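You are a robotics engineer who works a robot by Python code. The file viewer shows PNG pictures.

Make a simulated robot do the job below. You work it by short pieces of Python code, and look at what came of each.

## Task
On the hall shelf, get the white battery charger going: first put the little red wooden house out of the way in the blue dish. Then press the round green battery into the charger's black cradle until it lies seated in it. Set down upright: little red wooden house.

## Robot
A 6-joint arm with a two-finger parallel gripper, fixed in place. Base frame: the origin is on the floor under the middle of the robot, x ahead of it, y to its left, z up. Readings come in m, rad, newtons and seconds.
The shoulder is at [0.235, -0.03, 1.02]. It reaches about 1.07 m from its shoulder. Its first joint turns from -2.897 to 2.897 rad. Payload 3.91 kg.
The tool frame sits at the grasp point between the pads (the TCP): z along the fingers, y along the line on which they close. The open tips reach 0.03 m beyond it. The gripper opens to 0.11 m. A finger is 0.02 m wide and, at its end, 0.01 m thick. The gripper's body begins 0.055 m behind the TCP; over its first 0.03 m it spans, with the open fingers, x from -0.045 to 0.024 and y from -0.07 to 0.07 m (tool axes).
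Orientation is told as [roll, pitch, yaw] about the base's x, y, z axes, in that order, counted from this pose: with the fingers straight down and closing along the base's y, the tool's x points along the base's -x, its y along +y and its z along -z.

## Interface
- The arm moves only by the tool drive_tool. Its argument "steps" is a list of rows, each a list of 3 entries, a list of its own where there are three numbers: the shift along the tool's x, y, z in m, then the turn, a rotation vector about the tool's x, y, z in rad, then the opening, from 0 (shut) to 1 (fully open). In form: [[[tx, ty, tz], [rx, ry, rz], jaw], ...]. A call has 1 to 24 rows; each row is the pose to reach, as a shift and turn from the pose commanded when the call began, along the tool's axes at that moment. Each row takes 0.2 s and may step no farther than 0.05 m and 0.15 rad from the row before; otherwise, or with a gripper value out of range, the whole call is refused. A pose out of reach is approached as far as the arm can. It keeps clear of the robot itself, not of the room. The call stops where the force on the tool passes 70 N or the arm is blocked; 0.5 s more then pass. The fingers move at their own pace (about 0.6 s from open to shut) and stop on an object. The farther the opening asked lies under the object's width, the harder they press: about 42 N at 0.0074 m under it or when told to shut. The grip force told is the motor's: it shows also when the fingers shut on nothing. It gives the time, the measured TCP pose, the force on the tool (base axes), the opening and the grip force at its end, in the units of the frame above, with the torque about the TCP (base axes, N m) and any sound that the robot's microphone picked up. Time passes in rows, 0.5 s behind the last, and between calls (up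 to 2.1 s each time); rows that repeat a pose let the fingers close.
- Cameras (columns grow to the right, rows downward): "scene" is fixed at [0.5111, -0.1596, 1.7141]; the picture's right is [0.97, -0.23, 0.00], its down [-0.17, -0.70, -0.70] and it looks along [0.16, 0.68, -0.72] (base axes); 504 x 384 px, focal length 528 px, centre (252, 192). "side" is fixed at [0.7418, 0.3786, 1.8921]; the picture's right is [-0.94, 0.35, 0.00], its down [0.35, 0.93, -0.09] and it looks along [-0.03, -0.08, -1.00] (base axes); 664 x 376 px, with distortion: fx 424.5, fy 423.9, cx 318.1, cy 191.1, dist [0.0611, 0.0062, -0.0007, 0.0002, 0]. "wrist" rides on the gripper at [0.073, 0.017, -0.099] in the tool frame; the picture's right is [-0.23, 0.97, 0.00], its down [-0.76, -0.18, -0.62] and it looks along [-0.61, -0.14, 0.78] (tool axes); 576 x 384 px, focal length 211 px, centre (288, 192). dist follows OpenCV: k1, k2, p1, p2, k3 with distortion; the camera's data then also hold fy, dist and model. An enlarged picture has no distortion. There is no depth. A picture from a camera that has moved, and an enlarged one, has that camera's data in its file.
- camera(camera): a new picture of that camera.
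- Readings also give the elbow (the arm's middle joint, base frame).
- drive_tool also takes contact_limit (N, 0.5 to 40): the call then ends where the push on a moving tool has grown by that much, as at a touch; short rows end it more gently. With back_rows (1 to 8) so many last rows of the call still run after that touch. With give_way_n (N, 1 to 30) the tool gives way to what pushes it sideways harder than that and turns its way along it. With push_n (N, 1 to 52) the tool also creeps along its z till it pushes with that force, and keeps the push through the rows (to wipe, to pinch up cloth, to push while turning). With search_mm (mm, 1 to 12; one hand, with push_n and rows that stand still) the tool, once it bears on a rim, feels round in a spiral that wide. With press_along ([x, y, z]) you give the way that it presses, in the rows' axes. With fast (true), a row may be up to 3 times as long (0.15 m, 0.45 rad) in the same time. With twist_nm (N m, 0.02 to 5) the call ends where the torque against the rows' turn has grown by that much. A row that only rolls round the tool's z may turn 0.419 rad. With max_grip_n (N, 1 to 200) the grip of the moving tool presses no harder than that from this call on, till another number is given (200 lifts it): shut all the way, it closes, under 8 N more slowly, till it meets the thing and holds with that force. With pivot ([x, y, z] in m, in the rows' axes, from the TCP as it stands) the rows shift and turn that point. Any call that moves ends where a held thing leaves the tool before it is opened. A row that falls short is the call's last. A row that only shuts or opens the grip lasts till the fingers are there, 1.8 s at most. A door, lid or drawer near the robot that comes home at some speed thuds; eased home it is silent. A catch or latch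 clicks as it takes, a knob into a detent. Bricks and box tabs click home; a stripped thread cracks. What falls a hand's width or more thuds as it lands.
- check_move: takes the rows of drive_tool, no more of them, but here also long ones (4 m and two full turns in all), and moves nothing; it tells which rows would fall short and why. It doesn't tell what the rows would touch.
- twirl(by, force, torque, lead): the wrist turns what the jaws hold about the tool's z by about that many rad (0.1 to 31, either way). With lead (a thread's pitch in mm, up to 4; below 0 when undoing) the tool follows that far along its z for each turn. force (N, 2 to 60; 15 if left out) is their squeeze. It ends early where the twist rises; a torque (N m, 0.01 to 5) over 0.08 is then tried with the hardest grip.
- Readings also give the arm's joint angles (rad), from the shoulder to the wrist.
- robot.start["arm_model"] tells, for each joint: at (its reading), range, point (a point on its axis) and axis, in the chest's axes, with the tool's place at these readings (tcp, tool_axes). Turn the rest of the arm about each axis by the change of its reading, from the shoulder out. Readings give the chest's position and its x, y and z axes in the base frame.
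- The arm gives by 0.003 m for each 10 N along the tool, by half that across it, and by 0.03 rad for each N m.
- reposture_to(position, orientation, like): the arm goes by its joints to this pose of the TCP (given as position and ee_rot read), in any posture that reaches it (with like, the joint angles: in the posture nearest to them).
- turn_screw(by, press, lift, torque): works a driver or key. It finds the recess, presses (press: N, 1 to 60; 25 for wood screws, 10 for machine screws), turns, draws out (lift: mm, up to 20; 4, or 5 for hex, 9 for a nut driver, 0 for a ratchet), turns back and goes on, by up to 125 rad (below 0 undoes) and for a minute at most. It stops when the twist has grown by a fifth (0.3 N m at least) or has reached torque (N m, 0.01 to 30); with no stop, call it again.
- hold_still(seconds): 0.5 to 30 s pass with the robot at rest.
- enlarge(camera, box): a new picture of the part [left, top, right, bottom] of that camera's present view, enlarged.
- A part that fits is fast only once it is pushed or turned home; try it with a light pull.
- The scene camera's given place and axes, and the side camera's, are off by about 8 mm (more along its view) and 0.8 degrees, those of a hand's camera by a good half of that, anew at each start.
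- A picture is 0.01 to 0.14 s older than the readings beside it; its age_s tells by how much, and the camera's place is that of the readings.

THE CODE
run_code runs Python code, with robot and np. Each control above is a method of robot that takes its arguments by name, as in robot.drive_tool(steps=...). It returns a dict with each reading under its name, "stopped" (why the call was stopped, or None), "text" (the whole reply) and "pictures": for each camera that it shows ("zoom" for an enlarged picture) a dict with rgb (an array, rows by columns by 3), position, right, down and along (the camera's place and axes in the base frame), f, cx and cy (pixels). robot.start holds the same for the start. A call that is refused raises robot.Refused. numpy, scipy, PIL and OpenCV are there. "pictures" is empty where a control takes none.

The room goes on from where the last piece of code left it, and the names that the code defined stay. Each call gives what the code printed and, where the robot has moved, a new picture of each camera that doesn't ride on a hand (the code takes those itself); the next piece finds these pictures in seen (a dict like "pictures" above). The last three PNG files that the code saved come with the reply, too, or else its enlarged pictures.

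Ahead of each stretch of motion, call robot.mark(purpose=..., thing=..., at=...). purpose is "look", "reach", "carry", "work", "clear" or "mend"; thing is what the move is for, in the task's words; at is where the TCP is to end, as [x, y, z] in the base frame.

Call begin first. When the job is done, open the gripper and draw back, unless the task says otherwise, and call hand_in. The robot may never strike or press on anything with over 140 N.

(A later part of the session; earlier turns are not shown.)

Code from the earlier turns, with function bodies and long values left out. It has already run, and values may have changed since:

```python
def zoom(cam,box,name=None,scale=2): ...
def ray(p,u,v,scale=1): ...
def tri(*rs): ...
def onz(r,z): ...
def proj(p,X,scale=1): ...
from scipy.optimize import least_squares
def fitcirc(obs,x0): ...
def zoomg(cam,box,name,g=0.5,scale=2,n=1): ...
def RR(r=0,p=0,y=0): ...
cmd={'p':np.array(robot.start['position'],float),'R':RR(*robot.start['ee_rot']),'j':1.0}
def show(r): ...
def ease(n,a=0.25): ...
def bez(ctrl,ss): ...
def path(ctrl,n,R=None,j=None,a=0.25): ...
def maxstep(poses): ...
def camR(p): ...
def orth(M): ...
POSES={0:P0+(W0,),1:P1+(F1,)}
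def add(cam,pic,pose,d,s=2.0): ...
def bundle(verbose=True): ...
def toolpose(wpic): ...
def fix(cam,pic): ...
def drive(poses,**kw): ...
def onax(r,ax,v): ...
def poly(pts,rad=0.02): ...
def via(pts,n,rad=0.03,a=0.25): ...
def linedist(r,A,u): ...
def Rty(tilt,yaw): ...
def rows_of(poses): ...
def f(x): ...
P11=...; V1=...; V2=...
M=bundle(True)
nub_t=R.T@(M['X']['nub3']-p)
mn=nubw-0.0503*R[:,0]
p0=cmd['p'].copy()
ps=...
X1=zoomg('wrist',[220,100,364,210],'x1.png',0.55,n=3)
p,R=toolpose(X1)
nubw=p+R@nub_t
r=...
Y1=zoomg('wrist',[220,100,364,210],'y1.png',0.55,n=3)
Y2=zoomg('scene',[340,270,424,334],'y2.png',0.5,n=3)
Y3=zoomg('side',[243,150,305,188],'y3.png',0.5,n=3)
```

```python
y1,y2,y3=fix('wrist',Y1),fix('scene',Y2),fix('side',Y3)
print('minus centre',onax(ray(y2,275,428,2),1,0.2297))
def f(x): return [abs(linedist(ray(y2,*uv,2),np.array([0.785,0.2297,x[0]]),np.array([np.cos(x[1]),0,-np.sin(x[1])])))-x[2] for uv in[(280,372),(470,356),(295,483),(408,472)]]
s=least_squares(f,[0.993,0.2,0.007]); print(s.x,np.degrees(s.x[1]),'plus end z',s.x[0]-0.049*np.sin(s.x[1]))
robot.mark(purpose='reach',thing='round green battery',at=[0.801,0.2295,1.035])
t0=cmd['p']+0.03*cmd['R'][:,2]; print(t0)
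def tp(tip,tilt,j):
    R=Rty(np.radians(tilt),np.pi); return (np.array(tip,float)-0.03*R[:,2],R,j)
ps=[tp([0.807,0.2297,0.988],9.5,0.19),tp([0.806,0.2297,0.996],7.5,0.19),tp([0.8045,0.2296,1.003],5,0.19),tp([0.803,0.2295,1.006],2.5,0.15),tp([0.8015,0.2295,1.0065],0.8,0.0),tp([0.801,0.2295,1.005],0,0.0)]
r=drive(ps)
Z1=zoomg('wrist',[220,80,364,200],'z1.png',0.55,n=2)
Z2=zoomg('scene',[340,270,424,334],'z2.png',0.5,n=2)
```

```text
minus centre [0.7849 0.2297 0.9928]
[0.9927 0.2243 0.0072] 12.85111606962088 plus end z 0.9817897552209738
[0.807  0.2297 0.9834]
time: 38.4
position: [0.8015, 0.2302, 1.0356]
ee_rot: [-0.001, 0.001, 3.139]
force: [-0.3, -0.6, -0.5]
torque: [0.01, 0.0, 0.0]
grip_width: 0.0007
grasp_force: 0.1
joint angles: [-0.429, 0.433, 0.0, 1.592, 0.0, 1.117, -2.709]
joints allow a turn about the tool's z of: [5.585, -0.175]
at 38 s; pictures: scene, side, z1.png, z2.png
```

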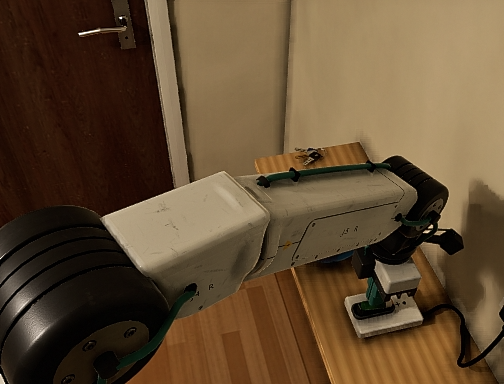

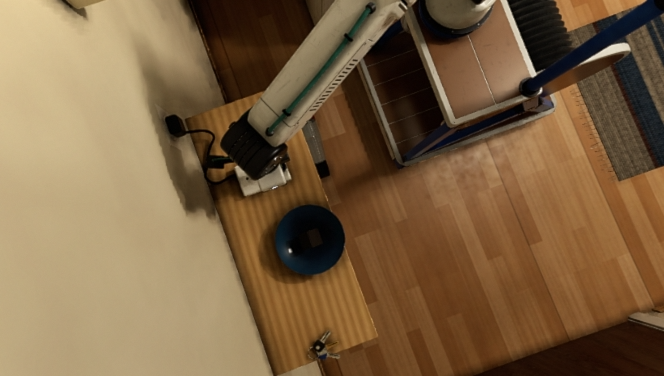

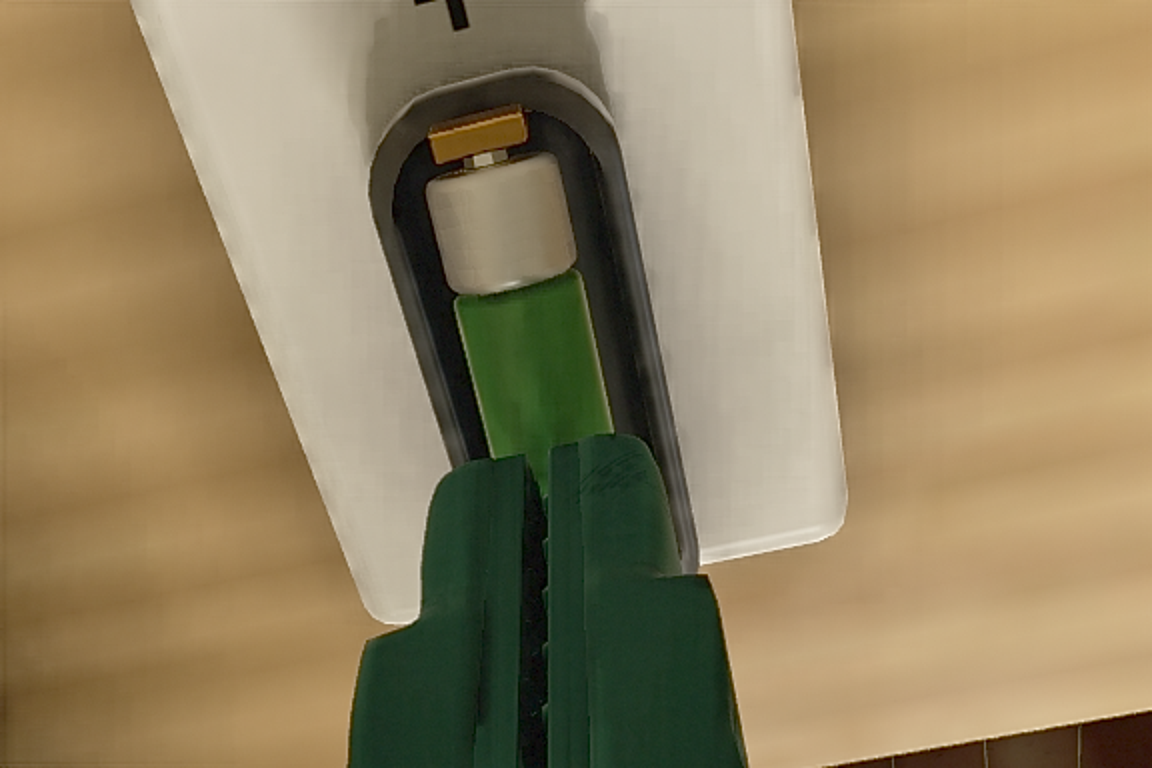

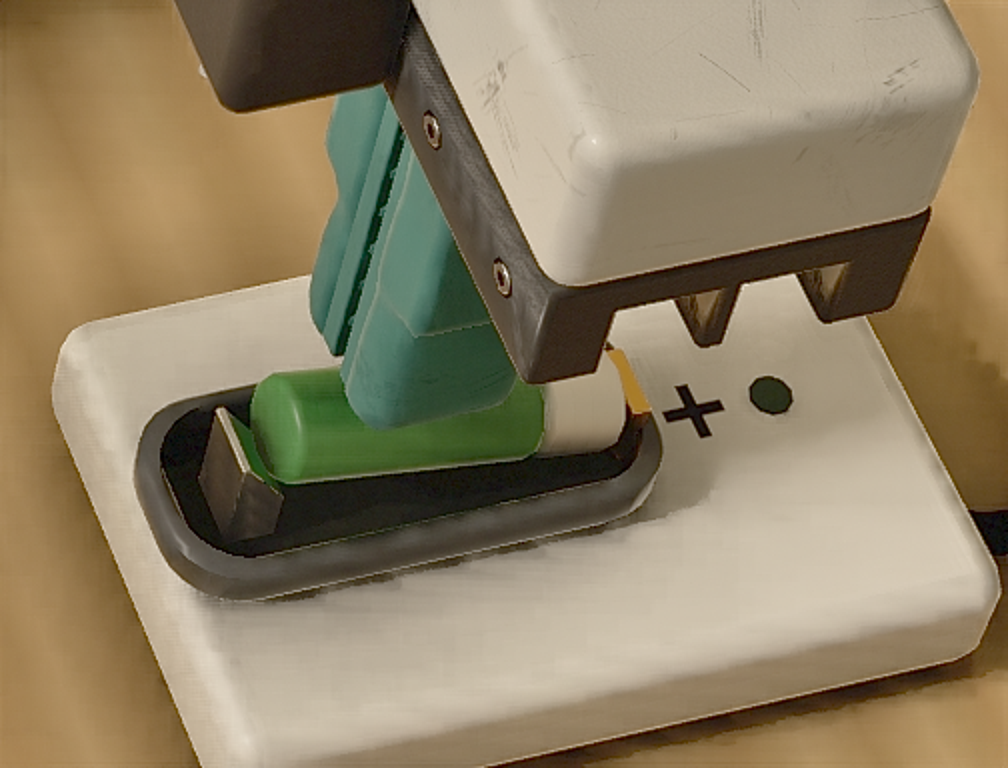

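```python
robot.mark(purpose='work',thing='round green battery',at=[0.801,0.2295,1.0185])
ps=[tp([0.801,0.2295,z],0,0.0) for z in(1.002,0.999,0.9965,0.994,0.9915,0.9895,0.9878,0.9865,0.9855)]
r=drive(ps,contact_limit=20)
Z3=zoomg('wrist',[220,80,364,200],'z1.png',0.55,n=2)
Z4=zoomg('scene',[340,270,424,334],'z2.png',0.5,n=2)
p,R=toolpose(Z3); print('tip',p+0.03*R[:,2])
```

```text
time: 40.4
position: [0.8008, 0.229, 1.0218]
ee_rot: [-0.001, 0.003, 3.139]
force: [-1.0, 0.2, 9.5]
torque: [-0.04, 0.05, 0.0]
grip_width: 0.0007
grasp_force: 0.0
joint angles: [-0.429, 0.447, 0.0, 1.611, 0.0, 1.084, -2.709]
joints allow a turn about the tool's z of: [5.585, -0.175]
tip [0.8005 0.2307 0.9909]
at 40 s; pictures: scene, side, z1.png, z2.png
```

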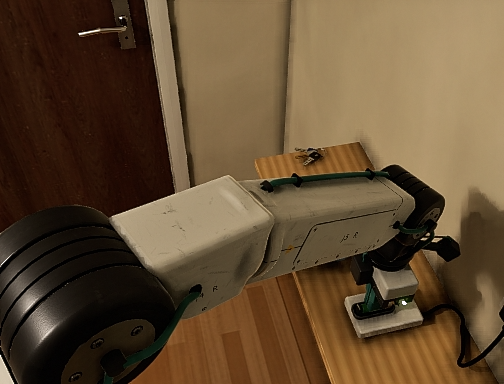

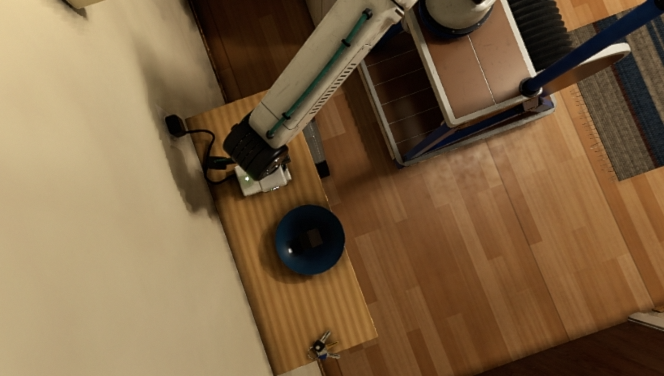

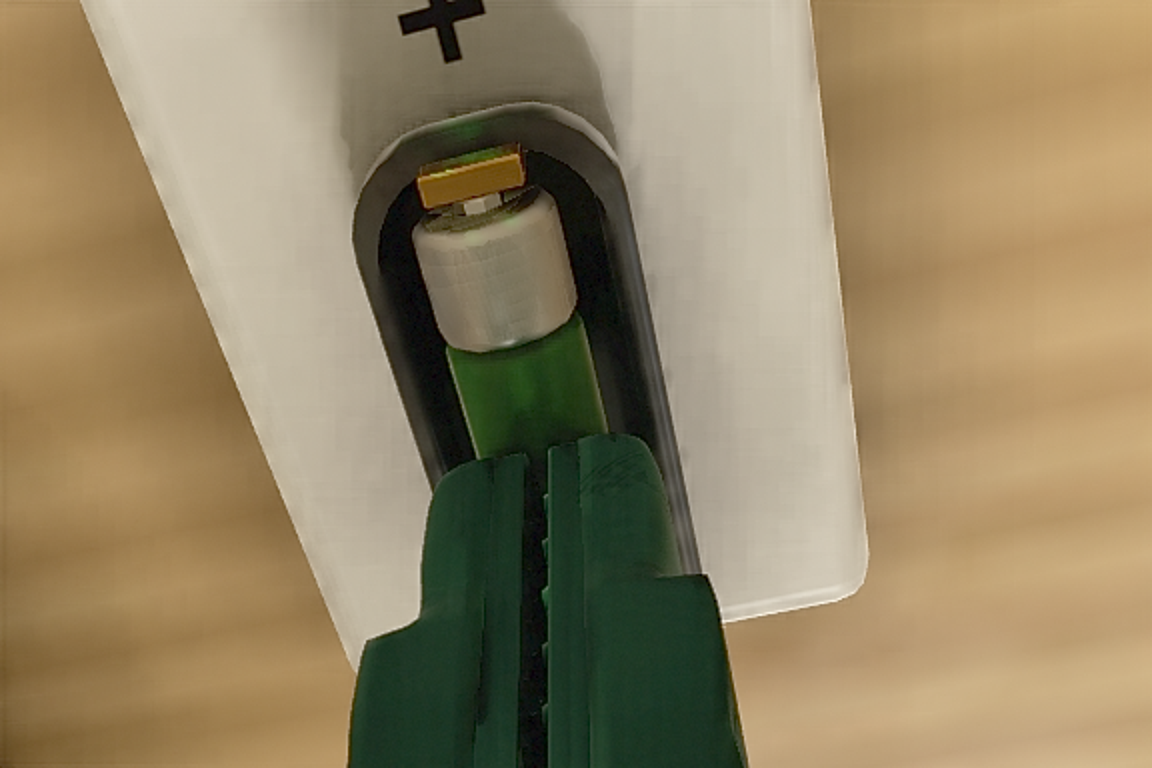

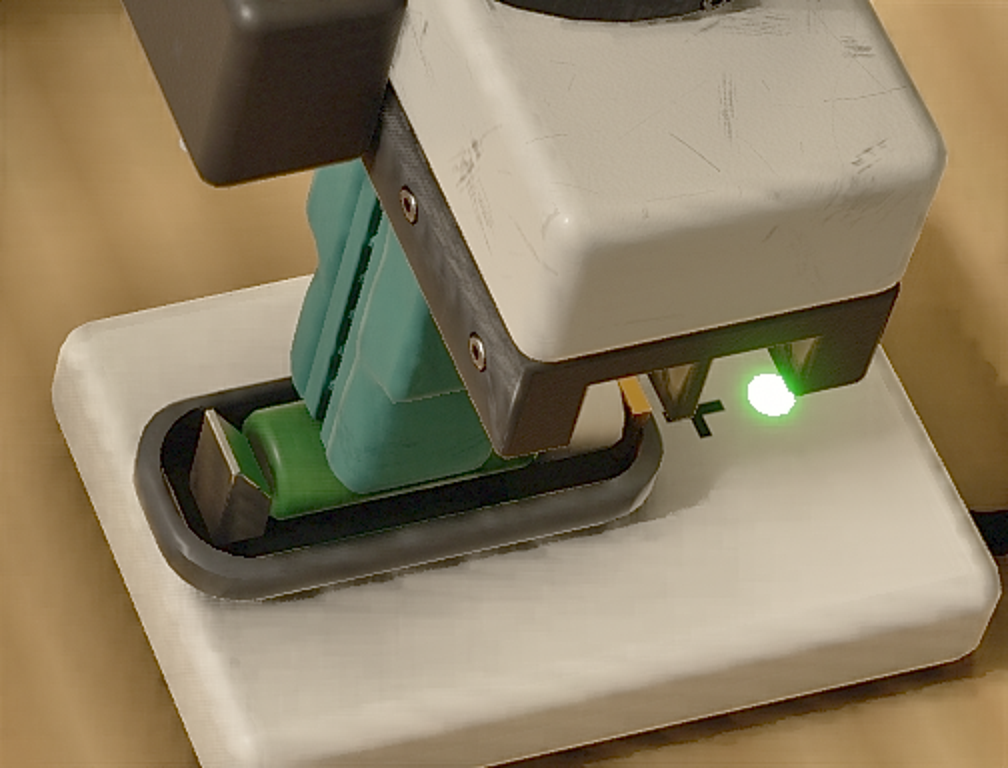

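```python
Z5=zoomg('scene',[346,287,412,329],'z5.png',0.45,n=4)
z4=fix('scene',Z4)
def f(x): return [abs(linedist(ray(z4,*uv,2),np.array([0.785,0.2297,x[0]]),np.array([np.cos(x[1]),0,-np.sin(x[1])])))-0.0071 for uv in[(262,408),(300,400),(287,518),(350,505),(530,464)]]
s=least_squares(f,[0.985,0.05]); print(s.x,s.fun,np.degrees(s.x[1]),'plus end z',s.x[0]-0.049*np.sin(s.x[1]))
print(robot.camera(camera='wrist')['text'])
```

```text
[0.9836 0.0039] [ 0.0002  0.0002  0.0001  0.0002 -0.    ] 0.22168803965397524 plus end z 0.9834604082464777
taken
at 40 s; pictures: z5.png
```

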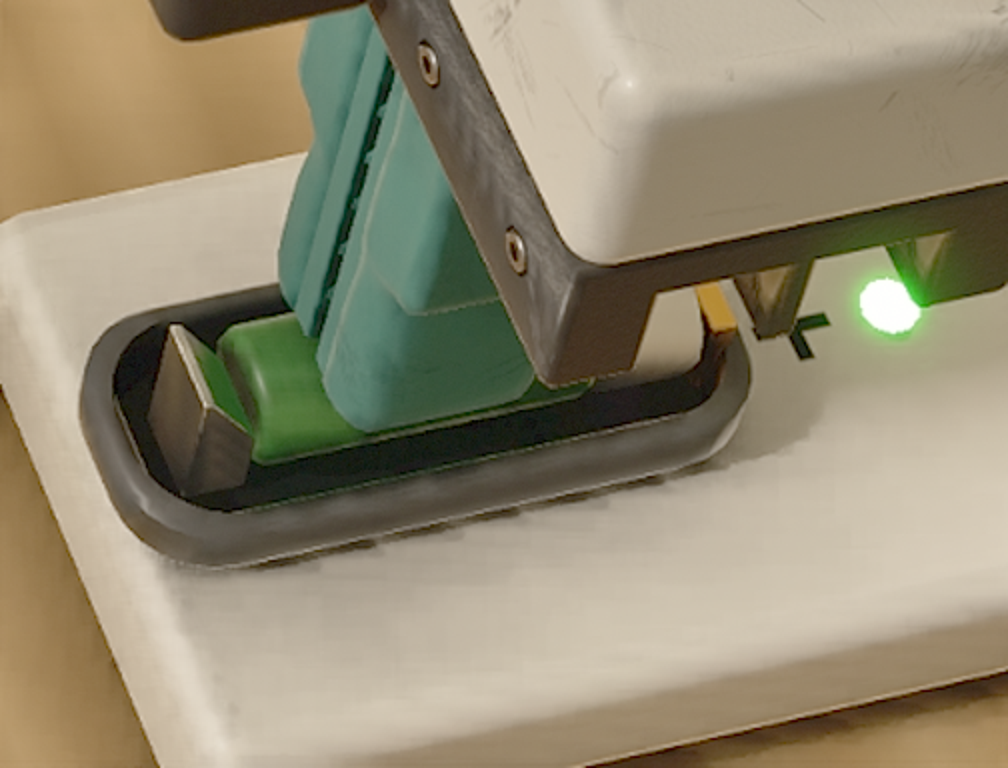

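```python
robot.mark(purpose='clear',thing='round green battery',at=[0.72,0.19,1.16])
ps=path([[0.801,0.2295,1.09],[0.79,0.225,1.13],[0.72,0.19,1.16]],8,a=0.35)
ps=[(p,R,j) for (p,R,_),j in zip(ps,[0,0,0.2,0.45,0.7,0.9,1,1])]
print(maxstep(ps)); t=robot.check_move(steps=rows_of(ps))['text']; print(t)
r=drive(ps)
Z6=zoomg('scene',[340,270,424,334],'z6.png',0.5,n=2)
Z7=zoomg('side',[200,130,400,376],'z7.png',0.55,n=2)
Z8=zoomg('wrist',[60,0,400,220],'z8.png',0.55,n=2)
```

```text
(np.float64(0.033829689443105534), 0.0)
every row is in reach
time: 42.4
position: [0.7201, 0.1893, 1.1617]
ee_rot: [-0.001, 0.003, 3.139]
force: [-0.4, -0.7, 0.8]
torque: [0.0, 0.0, 0.02]
grip_width: 0.1094
grasp_force: 0.1
joint angles: [-0.424, 0.15, 0.0, 1.686, 0.0, 1.3, -2.714]
joints allow a turn about the tool's z of: [5.585, -0.175]
at 42 s; pictures: scene, side, z6.png, z7.png, z8.png
```

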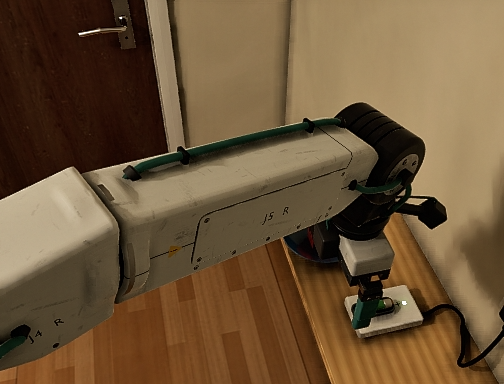

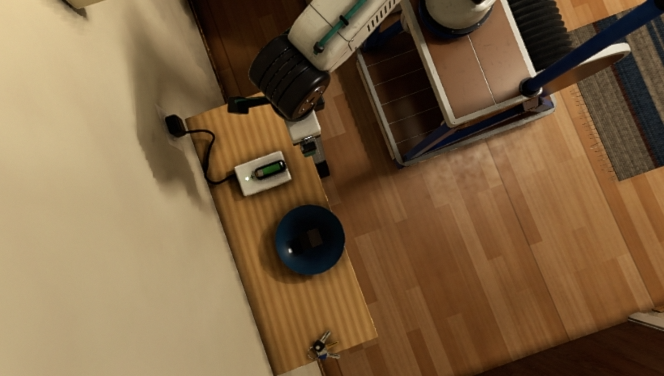

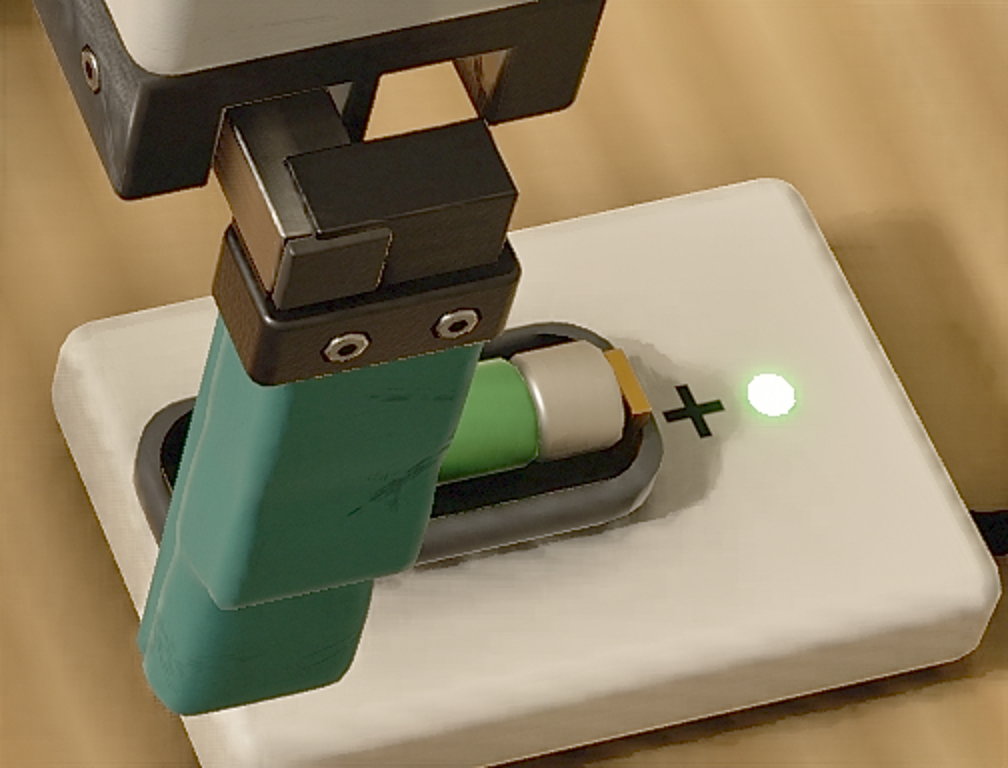

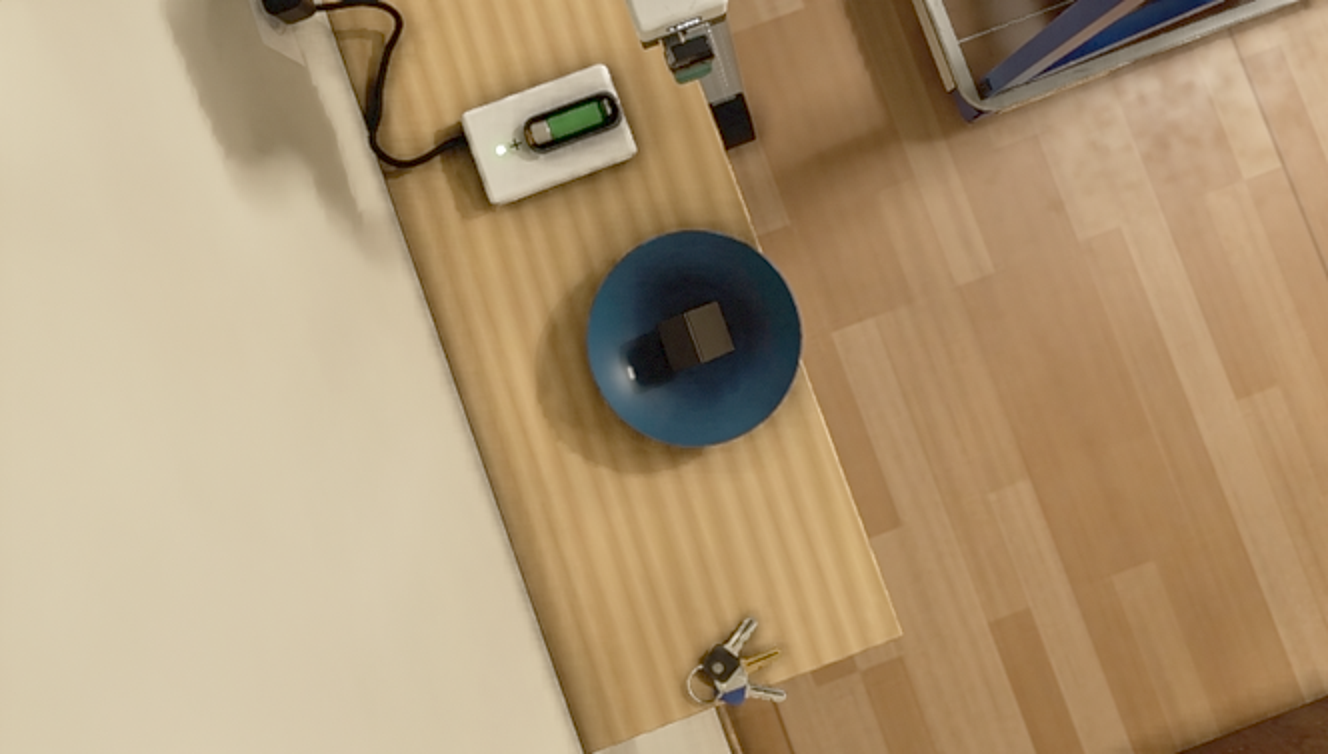

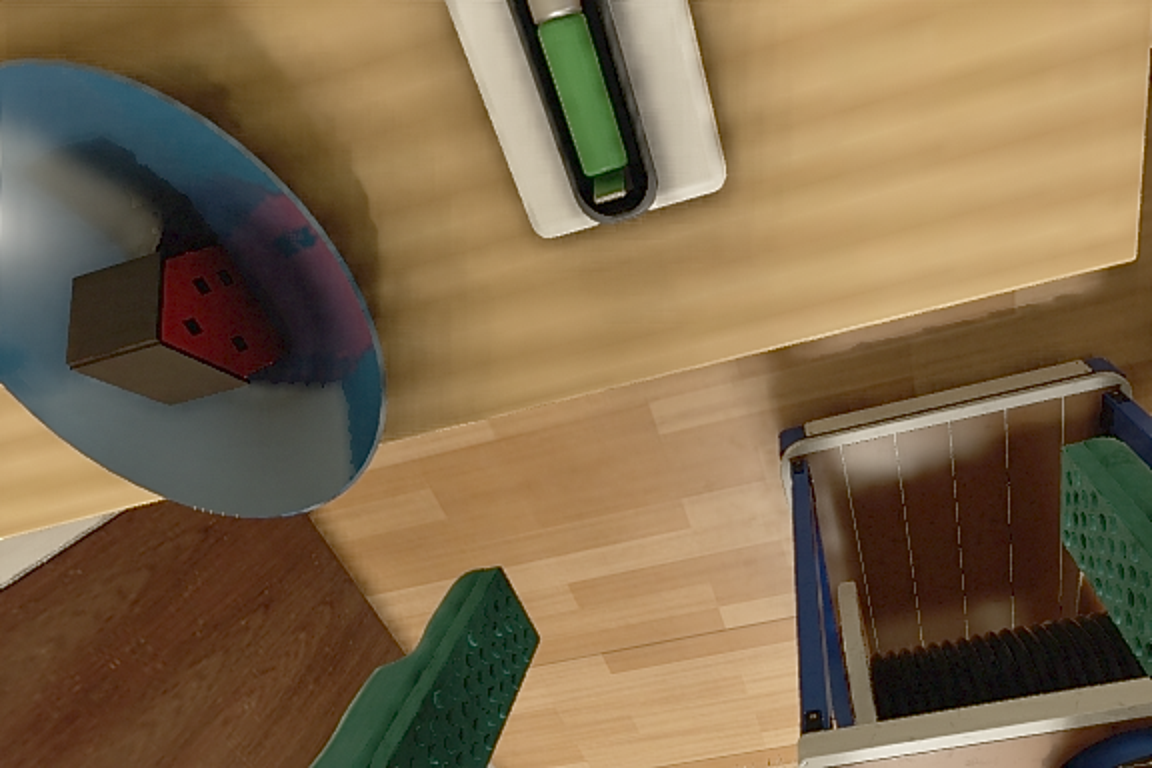

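Request:
hand_in()

```text
Handed in.
```

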